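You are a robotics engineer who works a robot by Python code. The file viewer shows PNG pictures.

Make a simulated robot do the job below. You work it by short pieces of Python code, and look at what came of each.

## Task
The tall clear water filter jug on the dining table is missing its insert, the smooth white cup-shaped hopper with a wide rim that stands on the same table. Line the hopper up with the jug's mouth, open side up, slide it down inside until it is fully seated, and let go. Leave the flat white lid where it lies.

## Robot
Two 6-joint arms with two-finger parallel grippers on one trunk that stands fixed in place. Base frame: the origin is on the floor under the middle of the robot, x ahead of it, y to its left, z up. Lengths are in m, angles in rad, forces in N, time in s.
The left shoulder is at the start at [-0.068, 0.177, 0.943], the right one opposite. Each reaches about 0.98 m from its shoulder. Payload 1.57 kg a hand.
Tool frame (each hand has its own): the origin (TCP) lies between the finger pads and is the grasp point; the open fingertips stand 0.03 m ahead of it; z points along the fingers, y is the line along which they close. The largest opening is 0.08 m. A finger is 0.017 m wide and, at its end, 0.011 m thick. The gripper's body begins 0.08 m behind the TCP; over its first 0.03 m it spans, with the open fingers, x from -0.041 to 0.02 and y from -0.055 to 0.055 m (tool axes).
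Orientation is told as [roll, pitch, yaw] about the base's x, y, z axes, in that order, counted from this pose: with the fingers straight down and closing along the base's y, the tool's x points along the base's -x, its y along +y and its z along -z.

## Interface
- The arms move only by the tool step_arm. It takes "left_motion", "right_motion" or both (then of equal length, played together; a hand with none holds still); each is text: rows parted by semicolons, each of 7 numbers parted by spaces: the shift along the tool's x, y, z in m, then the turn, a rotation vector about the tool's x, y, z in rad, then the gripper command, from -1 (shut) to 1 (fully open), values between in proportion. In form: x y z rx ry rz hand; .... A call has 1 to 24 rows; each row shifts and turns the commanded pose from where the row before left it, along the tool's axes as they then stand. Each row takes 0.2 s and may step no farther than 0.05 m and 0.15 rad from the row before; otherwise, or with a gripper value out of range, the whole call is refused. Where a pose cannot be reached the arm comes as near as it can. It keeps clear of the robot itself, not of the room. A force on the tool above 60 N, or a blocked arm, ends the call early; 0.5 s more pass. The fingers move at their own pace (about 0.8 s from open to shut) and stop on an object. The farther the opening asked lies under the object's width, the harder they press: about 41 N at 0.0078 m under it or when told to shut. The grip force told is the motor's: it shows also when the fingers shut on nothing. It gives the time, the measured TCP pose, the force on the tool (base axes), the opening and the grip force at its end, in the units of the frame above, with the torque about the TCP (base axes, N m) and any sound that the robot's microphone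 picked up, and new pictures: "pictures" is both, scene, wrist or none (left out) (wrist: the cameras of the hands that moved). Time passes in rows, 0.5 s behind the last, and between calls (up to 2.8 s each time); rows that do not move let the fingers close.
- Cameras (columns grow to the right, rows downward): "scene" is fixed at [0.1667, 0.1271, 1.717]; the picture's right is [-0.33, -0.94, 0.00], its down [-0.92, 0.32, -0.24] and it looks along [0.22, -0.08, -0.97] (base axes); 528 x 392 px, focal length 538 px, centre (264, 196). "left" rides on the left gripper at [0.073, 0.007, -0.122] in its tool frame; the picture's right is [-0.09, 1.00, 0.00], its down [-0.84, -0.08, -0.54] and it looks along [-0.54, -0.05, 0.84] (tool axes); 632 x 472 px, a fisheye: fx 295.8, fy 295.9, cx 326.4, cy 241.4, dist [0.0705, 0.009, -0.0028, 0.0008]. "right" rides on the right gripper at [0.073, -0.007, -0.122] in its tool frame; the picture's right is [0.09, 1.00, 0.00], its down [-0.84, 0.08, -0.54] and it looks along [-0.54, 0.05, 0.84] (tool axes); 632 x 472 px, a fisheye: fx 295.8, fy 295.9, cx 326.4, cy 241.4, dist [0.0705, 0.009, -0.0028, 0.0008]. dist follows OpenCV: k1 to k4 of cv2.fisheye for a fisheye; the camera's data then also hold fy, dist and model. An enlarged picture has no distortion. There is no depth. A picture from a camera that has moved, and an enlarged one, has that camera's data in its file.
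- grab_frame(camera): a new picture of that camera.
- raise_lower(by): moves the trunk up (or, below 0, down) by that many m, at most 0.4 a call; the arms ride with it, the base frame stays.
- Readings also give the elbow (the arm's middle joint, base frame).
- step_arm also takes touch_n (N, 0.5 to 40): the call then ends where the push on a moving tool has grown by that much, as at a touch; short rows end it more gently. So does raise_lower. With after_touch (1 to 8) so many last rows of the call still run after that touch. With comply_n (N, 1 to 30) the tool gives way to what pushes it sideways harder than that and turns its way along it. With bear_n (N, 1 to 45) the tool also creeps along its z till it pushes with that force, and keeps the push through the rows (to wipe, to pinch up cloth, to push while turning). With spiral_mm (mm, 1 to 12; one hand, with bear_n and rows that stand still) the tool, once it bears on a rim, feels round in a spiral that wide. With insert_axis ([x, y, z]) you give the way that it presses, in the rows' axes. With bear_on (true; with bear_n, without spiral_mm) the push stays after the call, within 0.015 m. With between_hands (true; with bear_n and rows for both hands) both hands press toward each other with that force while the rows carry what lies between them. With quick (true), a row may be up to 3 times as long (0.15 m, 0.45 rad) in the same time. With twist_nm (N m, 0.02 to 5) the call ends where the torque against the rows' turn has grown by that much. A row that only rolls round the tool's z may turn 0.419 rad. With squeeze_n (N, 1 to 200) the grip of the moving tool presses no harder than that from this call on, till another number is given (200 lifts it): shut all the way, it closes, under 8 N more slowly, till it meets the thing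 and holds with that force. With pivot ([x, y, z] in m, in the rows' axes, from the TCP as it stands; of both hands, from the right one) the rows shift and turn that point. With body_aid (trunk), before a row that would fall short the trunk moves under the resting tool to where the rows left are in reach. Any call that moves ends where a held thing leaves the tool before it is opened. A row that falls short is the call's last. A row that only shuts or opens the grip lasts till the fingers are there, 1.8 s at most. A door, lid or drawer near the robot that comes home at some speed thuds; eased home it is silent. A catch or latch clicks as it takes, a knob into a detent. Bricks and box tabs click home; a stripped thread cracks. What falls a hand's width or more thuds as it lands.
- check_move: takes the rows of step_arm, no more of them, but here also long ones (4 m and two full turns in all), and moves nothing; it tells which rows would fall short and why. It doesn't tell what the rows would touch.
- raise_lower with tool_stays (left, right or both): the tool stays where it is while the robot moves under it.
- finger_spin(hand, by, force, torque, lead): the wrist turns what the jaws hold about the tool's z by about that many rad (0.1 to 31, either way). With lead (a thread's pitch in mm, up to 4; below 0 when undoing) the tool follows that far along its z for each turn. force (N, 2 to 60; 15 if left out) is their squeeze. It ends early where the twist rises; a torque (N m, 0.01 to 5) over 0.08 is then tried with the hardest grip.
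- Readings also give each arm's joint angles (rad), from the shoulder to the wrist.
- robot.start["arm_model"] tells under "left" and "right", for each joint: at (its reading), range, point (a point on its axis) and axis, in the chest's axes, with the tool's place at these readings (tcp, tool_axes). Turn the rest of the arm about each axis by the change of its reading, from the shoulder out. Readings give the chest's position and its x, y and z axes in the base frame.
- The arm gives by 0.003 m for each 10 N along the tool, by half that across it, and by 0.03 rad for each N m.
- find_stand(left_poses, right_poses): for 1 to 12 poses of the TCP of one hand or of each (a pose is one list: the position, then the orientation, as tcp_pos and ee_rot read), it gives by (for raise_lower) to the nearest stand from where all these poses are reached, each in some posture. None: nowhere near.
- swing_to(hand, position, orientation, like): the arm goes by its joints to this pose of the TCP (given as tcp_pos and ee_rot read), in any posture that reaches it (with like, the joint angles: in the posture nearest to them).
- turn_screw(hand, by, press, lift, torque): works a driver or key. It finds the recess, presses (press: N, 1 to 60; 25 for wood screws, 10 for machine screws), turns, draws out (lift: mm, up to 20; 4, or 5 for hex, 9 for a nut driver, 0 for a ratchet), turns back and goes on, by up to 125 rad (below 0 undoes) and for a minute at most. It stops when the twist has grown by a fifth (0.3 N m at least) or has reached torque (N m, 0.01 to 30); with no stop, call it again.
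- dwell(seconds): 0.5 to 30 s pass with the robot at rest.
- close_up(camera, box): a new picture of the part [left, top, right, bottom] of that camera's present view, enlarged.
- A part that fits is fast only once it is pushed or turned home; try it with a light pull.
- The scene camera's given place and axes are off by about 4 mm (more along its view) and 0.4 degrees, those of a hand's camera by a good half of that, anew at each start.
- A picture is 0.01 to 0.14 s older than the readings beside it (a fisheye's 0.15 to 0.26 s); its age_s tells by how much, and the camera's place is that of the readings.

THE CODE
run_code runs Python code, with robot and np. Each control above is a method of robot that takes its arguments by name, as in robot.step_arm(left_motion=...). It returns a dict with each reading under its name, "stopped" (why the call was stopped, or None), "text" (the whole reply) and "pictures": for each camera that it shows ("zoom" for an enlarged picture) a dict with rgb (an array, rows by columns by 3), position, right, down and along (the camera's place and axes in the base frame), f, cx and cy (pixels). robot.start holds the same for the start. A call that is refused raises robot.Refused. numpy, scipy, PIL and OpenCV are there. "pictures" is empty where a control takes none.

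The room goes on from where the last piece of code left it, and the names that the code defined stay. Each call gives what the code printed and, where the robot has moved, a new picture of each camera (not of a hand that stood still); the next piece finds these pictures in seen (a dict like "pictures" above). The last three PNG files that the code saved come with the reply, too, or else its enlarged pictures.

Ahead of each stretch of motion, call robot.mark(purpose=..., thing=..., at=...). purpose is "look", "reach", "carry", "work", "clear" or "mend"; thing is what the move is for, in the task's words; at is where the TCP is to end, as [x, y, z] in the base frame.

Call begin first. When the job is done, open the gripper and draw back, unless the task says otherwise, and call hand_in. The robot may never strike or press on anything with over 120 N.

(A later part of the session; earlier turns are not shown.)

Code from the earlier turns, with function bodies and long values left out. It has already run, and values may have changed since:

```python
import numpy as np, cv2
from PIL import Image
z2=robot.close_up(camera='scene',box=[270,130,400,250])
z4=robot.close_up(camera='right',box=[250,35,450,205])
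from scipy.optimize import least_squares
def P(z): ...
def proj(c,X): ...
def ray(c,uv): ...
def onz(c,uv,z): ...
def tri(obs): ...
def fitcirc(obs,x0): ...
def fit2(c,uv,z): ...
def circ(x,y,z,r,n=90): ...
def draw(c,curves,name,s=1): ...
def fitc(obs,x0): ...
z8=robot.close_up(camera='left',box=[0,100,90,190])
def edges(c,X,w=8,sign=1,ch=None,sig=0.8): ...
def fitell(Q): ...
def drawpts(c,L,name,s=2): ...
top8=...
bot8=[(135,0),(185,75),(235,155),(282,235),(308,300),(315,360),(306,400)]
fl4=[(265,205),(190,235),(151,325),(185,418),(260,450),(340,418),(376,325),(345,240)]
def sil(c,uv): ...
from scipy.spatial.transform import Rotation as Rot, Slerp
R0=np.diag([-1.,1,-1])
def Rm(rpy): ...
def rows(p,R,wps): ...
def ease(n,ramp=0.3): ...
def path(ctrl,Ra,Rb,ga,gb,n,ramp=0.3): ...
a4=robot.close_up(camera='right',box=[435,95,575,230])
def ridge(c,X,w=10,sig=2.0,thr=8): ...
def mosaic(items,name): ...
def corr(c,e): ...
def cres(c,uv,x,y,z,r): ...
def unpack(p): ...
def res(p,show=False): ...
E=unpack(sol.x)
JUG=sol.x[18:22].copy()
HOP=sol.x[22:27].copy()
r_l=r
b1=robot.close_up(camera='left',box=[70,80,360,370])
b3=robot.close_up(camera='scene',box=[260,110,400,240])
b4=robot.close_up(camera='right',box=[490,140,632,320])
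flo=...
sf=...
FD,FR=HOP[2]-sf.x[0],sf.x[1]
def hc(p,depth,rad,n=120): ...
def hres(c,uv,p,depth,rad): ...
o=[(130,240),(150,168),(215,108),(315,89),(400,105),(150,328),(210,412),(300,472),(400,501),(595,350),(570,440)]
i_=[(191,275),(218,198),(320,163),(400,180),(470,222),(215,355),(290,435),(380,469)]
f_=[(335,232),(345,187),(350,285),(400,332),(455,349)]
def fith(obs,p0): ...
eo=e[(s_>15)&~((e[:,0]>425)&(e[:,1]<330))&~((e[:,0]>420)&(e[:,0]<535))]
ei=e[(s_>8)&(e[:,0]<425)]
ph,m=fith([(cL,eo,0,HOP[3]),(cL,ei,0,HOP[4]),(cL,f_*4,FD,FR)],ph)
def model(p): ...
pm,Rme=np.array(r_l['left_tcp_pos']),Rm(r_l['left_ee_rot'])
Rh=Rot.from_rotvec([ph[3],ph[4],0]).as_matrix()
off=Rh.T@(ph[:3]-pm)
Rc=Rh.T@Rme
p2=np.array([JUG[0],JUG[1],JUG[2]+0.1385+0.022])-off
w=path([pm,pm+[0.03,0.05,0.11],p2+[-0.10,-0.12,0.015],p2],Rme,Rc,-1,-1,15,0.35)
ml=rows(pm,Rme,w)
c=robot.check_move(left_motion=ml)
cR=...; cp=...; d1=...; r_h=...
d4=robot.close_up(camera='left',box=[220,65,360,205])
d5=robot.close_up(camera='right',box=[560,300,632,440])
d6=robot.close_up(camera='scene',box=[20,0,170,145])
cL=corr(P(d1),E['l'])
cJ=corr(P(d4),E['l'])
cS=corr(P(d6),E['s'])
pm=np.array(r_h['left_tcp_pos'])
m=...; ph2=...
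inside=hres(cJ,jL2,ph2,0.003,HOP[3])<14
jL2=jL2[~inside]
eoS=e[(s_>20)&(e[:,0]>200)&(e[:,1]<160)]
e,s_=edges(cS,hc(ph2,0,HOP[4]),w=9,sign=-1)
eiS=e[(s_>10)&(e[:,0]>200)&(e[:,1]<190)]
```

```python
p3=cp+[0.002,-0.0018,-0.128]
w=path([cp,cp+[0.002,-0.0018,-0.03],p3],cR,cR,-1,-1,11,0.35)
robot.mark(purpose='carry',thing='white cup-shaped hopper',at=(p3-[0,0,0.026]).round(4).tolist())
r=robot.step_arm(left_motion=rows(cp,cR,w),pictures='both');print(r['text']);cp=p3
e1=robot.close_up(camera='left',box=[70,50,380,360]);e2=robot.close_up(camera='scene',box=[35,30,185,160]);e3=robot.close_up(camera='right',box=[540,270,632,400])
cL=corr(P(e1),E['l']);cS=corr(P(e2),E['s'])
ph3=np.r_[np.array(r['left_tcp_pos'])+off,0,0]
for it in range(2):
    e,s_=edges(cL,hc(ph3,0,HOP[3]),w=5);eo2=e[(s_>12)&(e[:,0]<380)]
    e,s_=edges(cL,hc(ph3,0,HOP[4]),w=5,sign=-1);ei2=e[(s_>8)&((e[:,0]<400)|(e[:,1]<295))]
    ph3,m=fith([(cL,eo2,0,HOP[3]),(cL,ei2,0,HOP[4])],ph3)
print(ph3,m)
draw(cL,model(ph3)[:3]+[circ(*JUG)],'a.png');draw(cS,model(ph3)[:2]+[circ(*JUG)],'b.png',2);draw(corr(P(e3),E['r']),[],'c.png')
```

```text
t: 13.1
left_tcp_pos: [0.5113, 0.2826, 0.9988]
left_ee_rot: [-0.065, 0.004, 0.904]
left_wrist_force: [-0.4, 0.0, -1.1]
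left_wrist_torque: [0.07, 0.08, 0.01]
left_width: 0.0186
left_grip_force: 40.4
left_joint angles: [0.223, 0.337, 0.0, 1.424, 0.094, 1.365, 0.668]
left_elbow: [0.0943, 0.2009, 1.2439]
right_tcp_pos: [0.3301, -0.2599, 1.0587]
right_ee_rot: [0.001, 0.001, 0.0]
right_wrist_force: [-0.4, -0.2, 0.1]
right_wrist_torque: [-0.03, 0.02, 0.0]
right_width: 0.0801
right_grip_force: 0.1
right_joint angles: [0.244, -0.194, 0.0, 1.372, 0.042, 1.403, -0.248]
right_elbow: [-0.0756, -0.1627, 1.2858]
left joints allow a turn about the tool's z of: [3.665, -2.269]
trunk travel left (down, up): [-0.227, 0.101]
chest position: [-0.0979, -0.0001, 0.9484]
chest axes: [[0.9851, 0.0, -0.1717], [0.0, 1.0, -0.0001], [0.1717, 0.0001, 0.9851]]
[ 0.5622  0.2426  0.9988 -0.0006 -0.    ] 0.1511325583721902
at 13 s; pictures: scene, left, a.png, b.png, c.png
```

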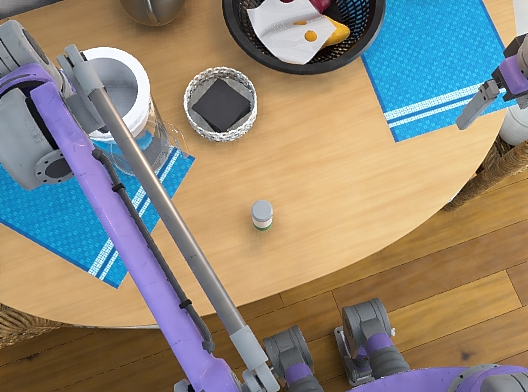

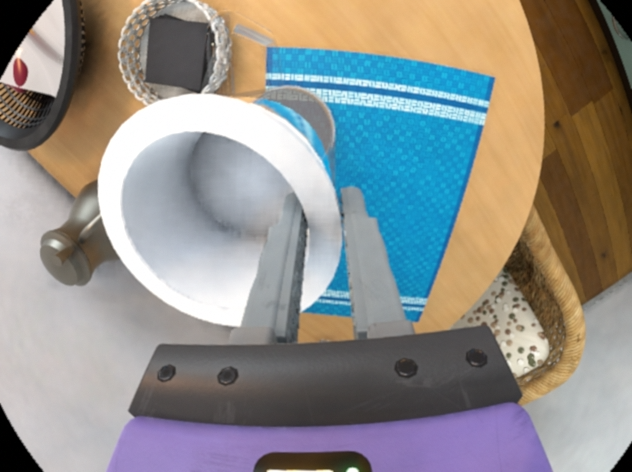

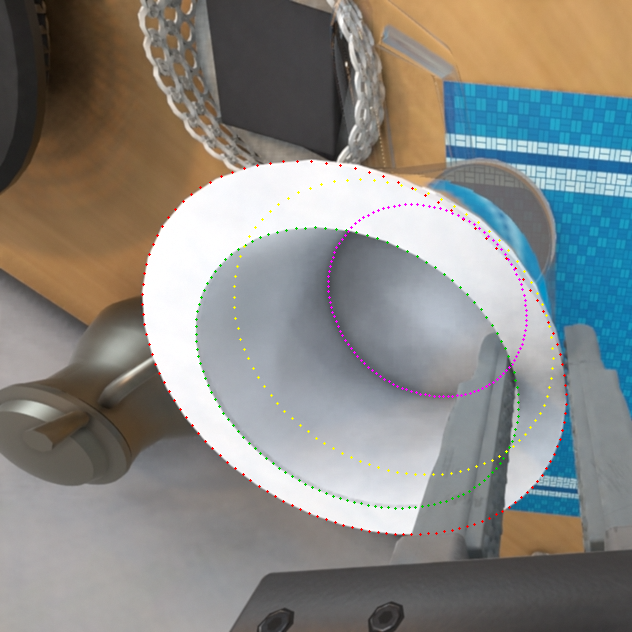

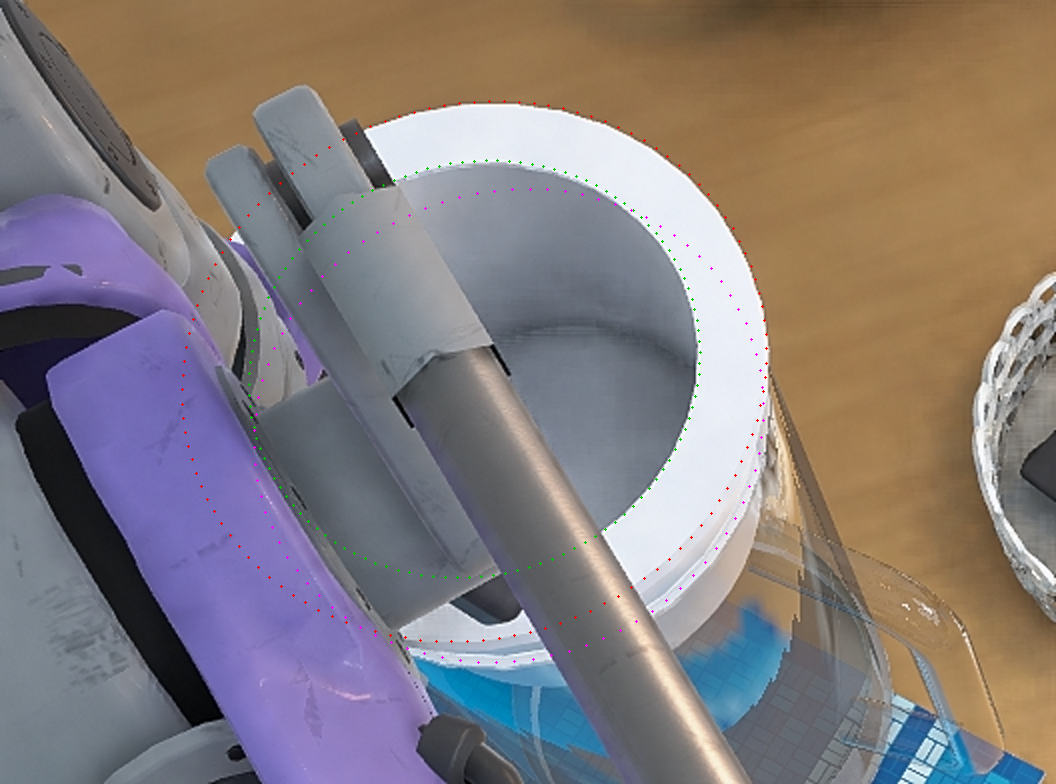

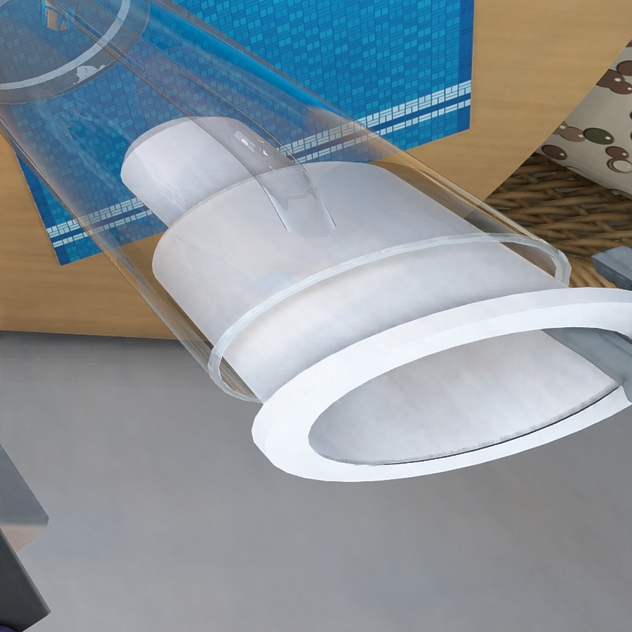

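```python
w=[(cp-[0,0,0.004*(i+1)],cR,-1) for i in range(9)]
robot.mark(purpose='work',thing='white cup-shaped hopper',at=(cp-[0,0,0.027]).round(4).tolist())
r=robot.step_arm(left_motion=rows(cp,cR,w),touch_n=5,pictures='both');print(r['text']);r_s=r
f1=robot.close_up(camera='left',box=[70,50,380,360]);f2=robot.close_up(camera='scene',box=[35,30,185,160]);f3=robot.close_up(camera='right',box=[540,270,632,400])
cL=corr(P(f1),E['l'])
ph4=np.r_[np.array(r['left_tcp_pos'])+off,0,0]
for it in range(2):
    e,s_=edges(cL,hc(ph4,0,HOP[3]),w=5);eo2=e[(s_>12)&(e[:,0]<380)]
    e,s_=edges(cL,hc(ph4,0,HOP[4]),w=5,sign=-1);ei2=e[(s_>8)&((e[:,0]<400)|(e[:,1]<295))]
    ph4,m=fith([(cL,eo2,0,HOP[3]),(cL,ei2,0,HOP[4])],ph4)
print(ph4,m)
```

```text
t: 15.3
left_tcp_pos: [0.5122, 0.2818, 0.9738]
left_ee_rot: [-0.068, 0.005, 0.903]
left_wrist_force: [-0.4, 0.6, -2.0]
left_wrist_torque: [0.08, 0.06, 0.02]
left_width: 0.0186
left_grip_force: 40.5
left_joint angles: [0.22, 0.34, 0.0, 1.503, 0.094, 1.363, 0.672]
left_elbow: [0.0975, 0.2, 1.2407]
right_tcp_pos: [0.3299, -0.2599, 1.0587]
right_ee_rot: [0.001, 0.001, 0.0]
right_wrist_force: [-1.1, 0.5, -0.1]
right_wrist_torque: [-0.02, -0.02, 0.0]
right_width: 0.0801
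right_grip_force: 0.1
right_joint angles: [0.244, -0.194, 0.0, 1.372, 0.042, 1.403, -0.248]
right_elbow: [-0.0756, -0.1627, 1.2858]
left joints allow a turn about the tool's z of: [3.665, -2.269]
trunk travel left (down, up): [-0.227, 0.101]
chest position: [-0.0981, -0.0002, 0.9483]
chest axes: [[0.9852, 0.0, -0.1716], [0.0, 1.0, 0.0], [0.1716, 0.0, 0.9852]]
stopped in row 8 (left hand): the force on the tool changed by as much as was asked; the commanded pose now lies on the row's line, as far along as the tool got
[ 0.5624  0.2425  0.9731 -0.0031  0.0018] 0.2507432957154208
at 15 s; pictures: scene, left, 061_zoom.png, 062_zoom.png, 063_zoom.png
```

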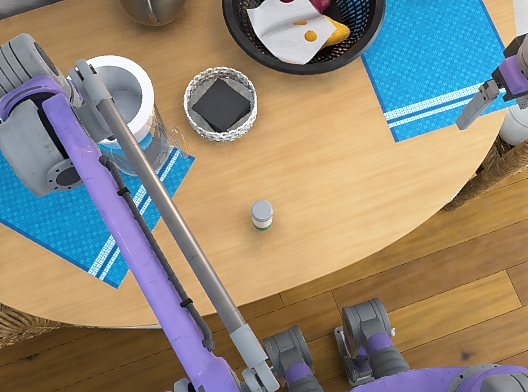

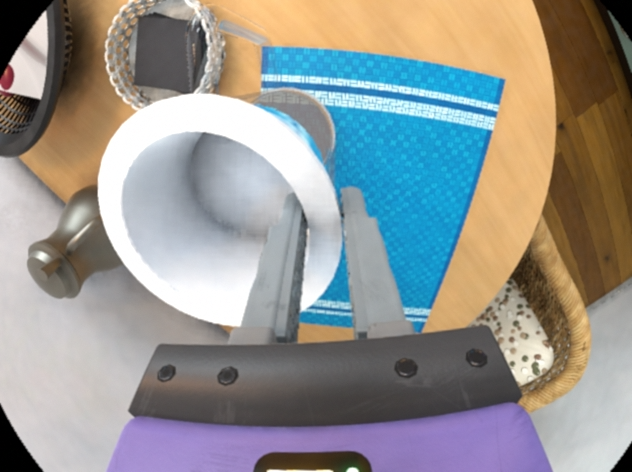

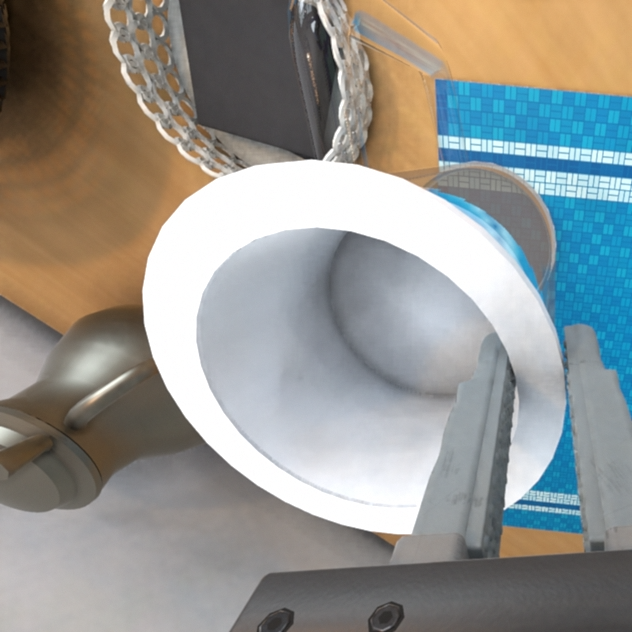

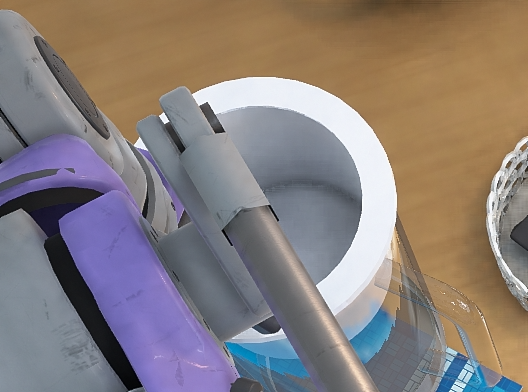

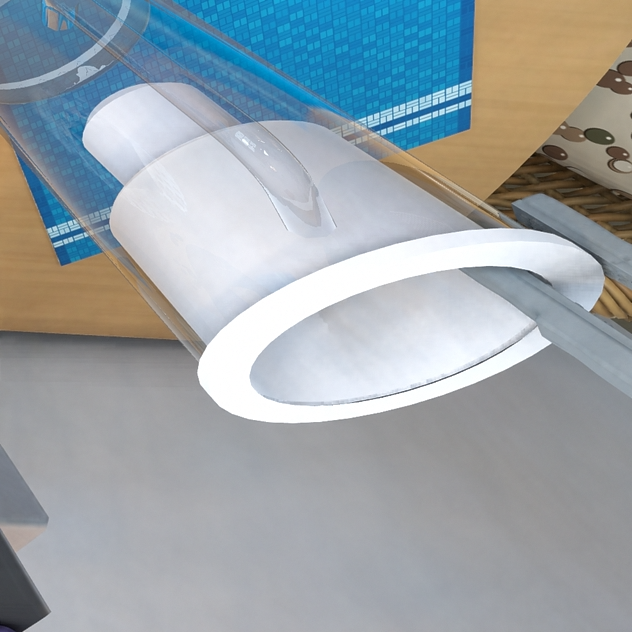

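```python
cp=np.array(r_s['left_tcp_pos'])
q=cp-[0,0,0.001];pe=np.array([0.41,0.33,1.08])
w=[(q,cR,-1),(q,cR,0.2)]+path([q,q+[0,0,0.075],q+[0,0,0.11],pe],cR,cR,0.2,0.2,9,0.35)
w=[(a,b,g if a[2]<1.025 else 1) for a,b,g in w]
ml=rows(cp,cR,w);c=robot.check_move(left_motion=ml);print(c['text'])
if 'every row' in c['text']:
    robot.mark(purpose='clear',thing='white cup-shaped hopper',at=pe.tolist())
    r=robot.step_arm(left_motion=ml,pictures='both');print(r['text'])
    g2=robot.close_up(camera='scene',box=[45,40,200,180]);g3=robot.close_up(camera='right',box=[510,240,632,385]);g4=robot.grab_frame(camera='right')
    cS=corr(P(g2),E['s']);cRr=corr(P(g3),E['r'])
    draw(cS,model(ph4)[:2],'a.png',2);draw(cRr,[circ(*JUG)],'b.png');Image.fromarray(g4['pictures']['right']['rgb']).save('c.png')
```

```text
every row is in reach
t: 18.4
left_tcp_pos: [0.4098, 0.3307, 1.0803]
left_ee_rot: [-0.068, 0.005, 0.903]
left_wrist_force: [-0.2, 0.0, 0.1]
left_wrist_torque: [-0.02, -0.01, 0.03]
left_width: 0.0801
left_grip_force: 0.1
left_joint angles: [0.391, 0.077, 0.0, 1.283, 0.129, 1.382, 0.497]
left_elbow: [0.0151, 0.1856, 1.2772]
right_tcp_pos: [0.3299, -0.2599, 1.0587]
right_ee_rot: [0.001, 0.001, 0.0]
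right_wrist_force: [-0.1, -0.6, -0.6]
right_wrist_torque: [0.03, -0.02, -0.01]
right_width: 0.0801
right_grip_force: 0.1
right_joint angles: [0.244, -0.194, 0.0, 1.372, 0.042, 1.403, -0.248]
right_elbow: [-0.0756, -0.1627, 1.2858]
left joints allow a turn about the tool's z of: [3.491, -2.443]
trunk travel left (down, up): [-0.227, 0.101]
chest position: [-0.098, -0.0002, 0.9484]
chest axes: [[0.9852, 0.0, -0.1716], [0.0, 1.0, 0.0], [0.1716, 0.0, 0.9852]]
at 18 s; pictures: scene, left, a.png, b.png, c.png
```

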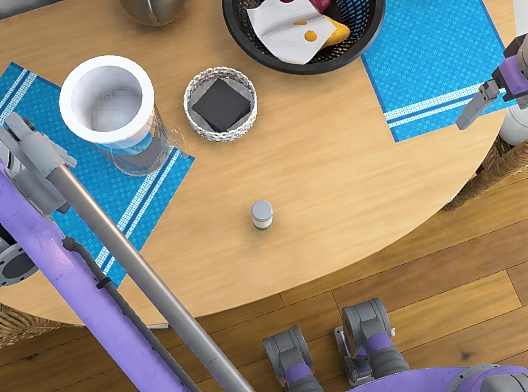

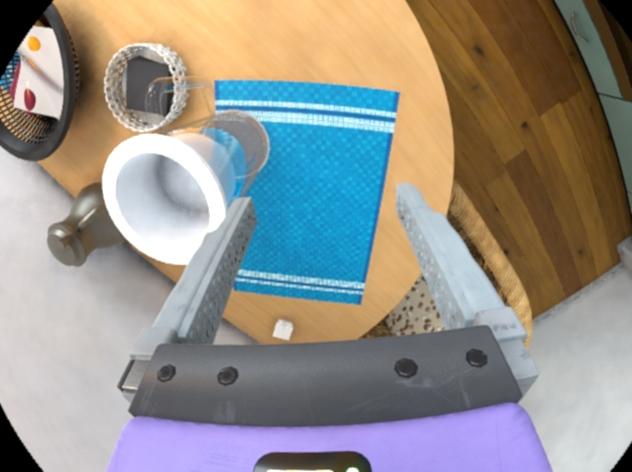

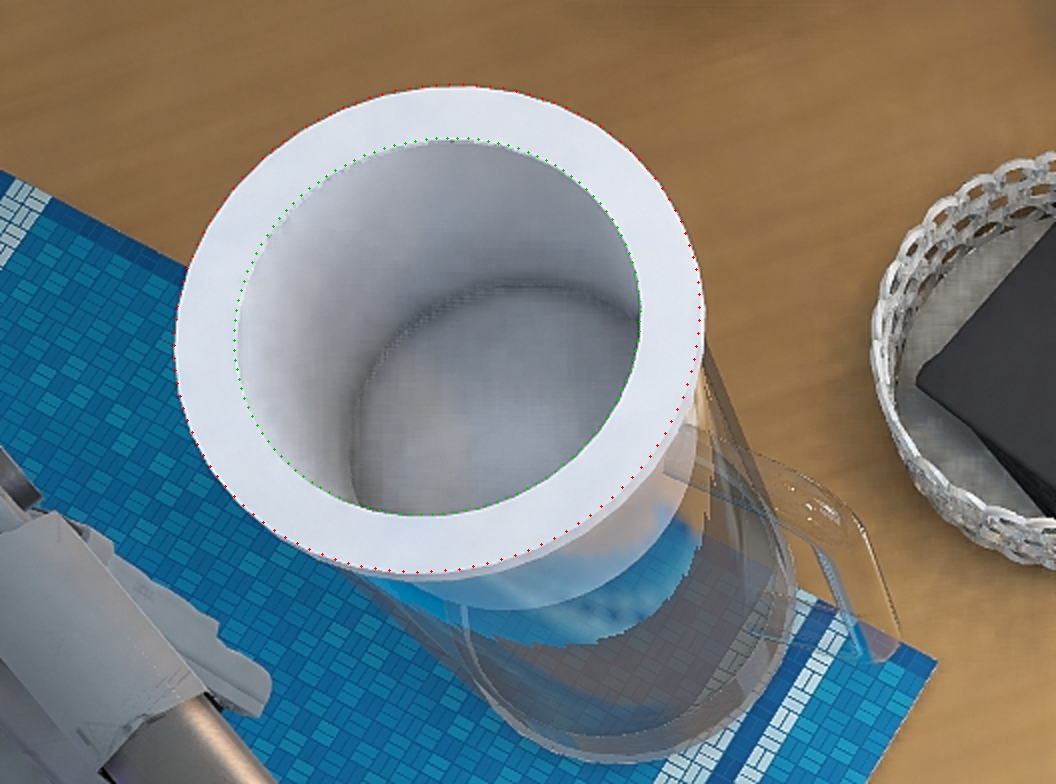

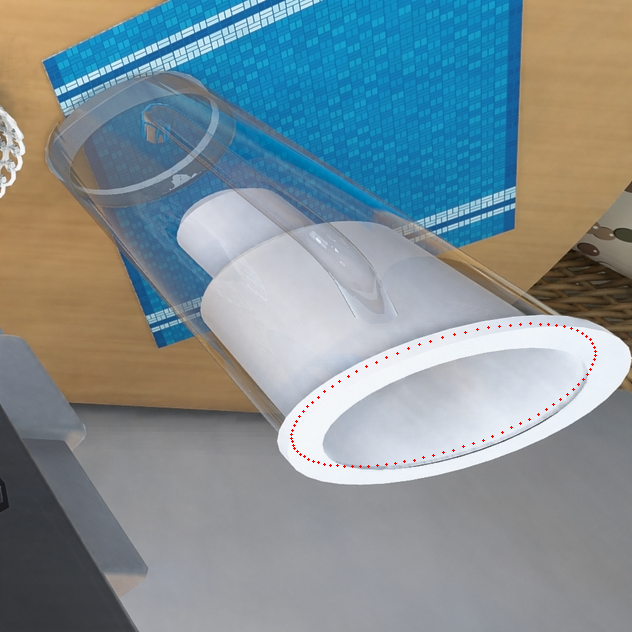

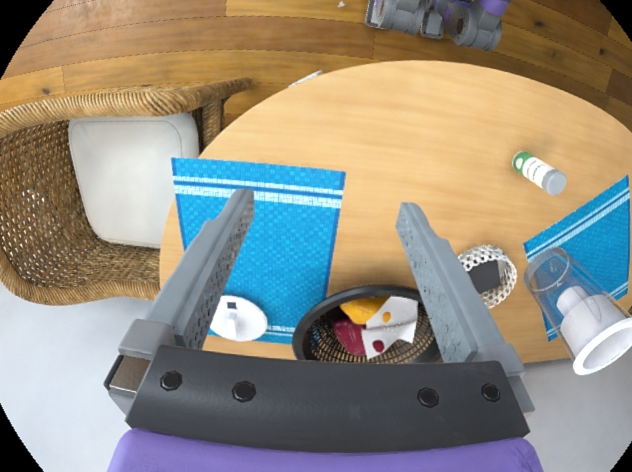

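```python
g1=robot.close_up(camera='left',box=[90,95,280,285]);cL=corr(P(g1),E['l'])
p=ph4.copy()
for it in range(2):
    obs=[]
    for c in (cL,cS,cRr):
        e,s_=edges(c,hc(p,0,HOP[4]),w=6,sign=-1);obs.append((c,e[s_>5],0,HOP[4]))
    p,m=fith(obs,p)
print(p,m,'top above jug rim',p[2]-JUG[2],'off axis',np.hypot(*(p[:2]-JUG[:2])))
c8=corr(P(z8),E['l'])
print('flange thickness',[least_squares(lambda z:cres(c8,uv,HOP[0],HOP[1],z[0],HOP[3]),[0.88],x_scale=.003).x for uv in (top8[:7],bot8)])
```

```text
[0.5608 0.2417 0.9743 0.0047 0.0055] 0.5284413807086452 top above jug rim 0.0073009438609390465 off axis 0.0022285401606627325
flange thickness [array([0.8787]), array([0.8731])]
at 18 s; pictures: 071_zoom.png
```

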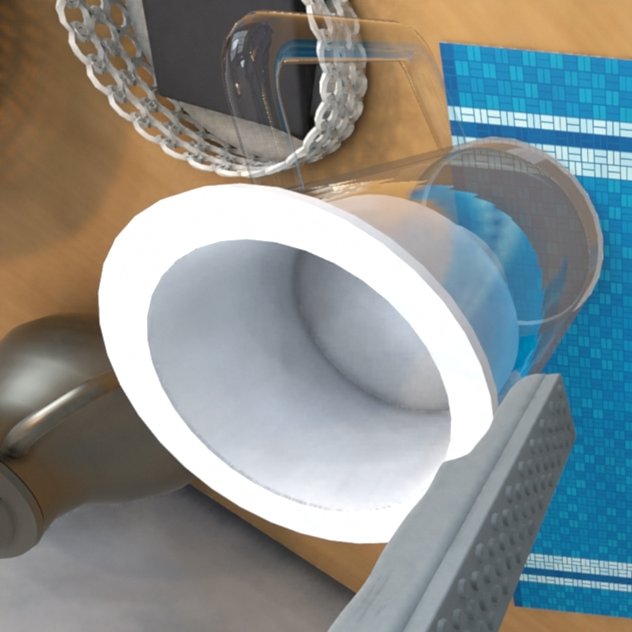

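Request:
hand_in()

```text
Handed in.
```

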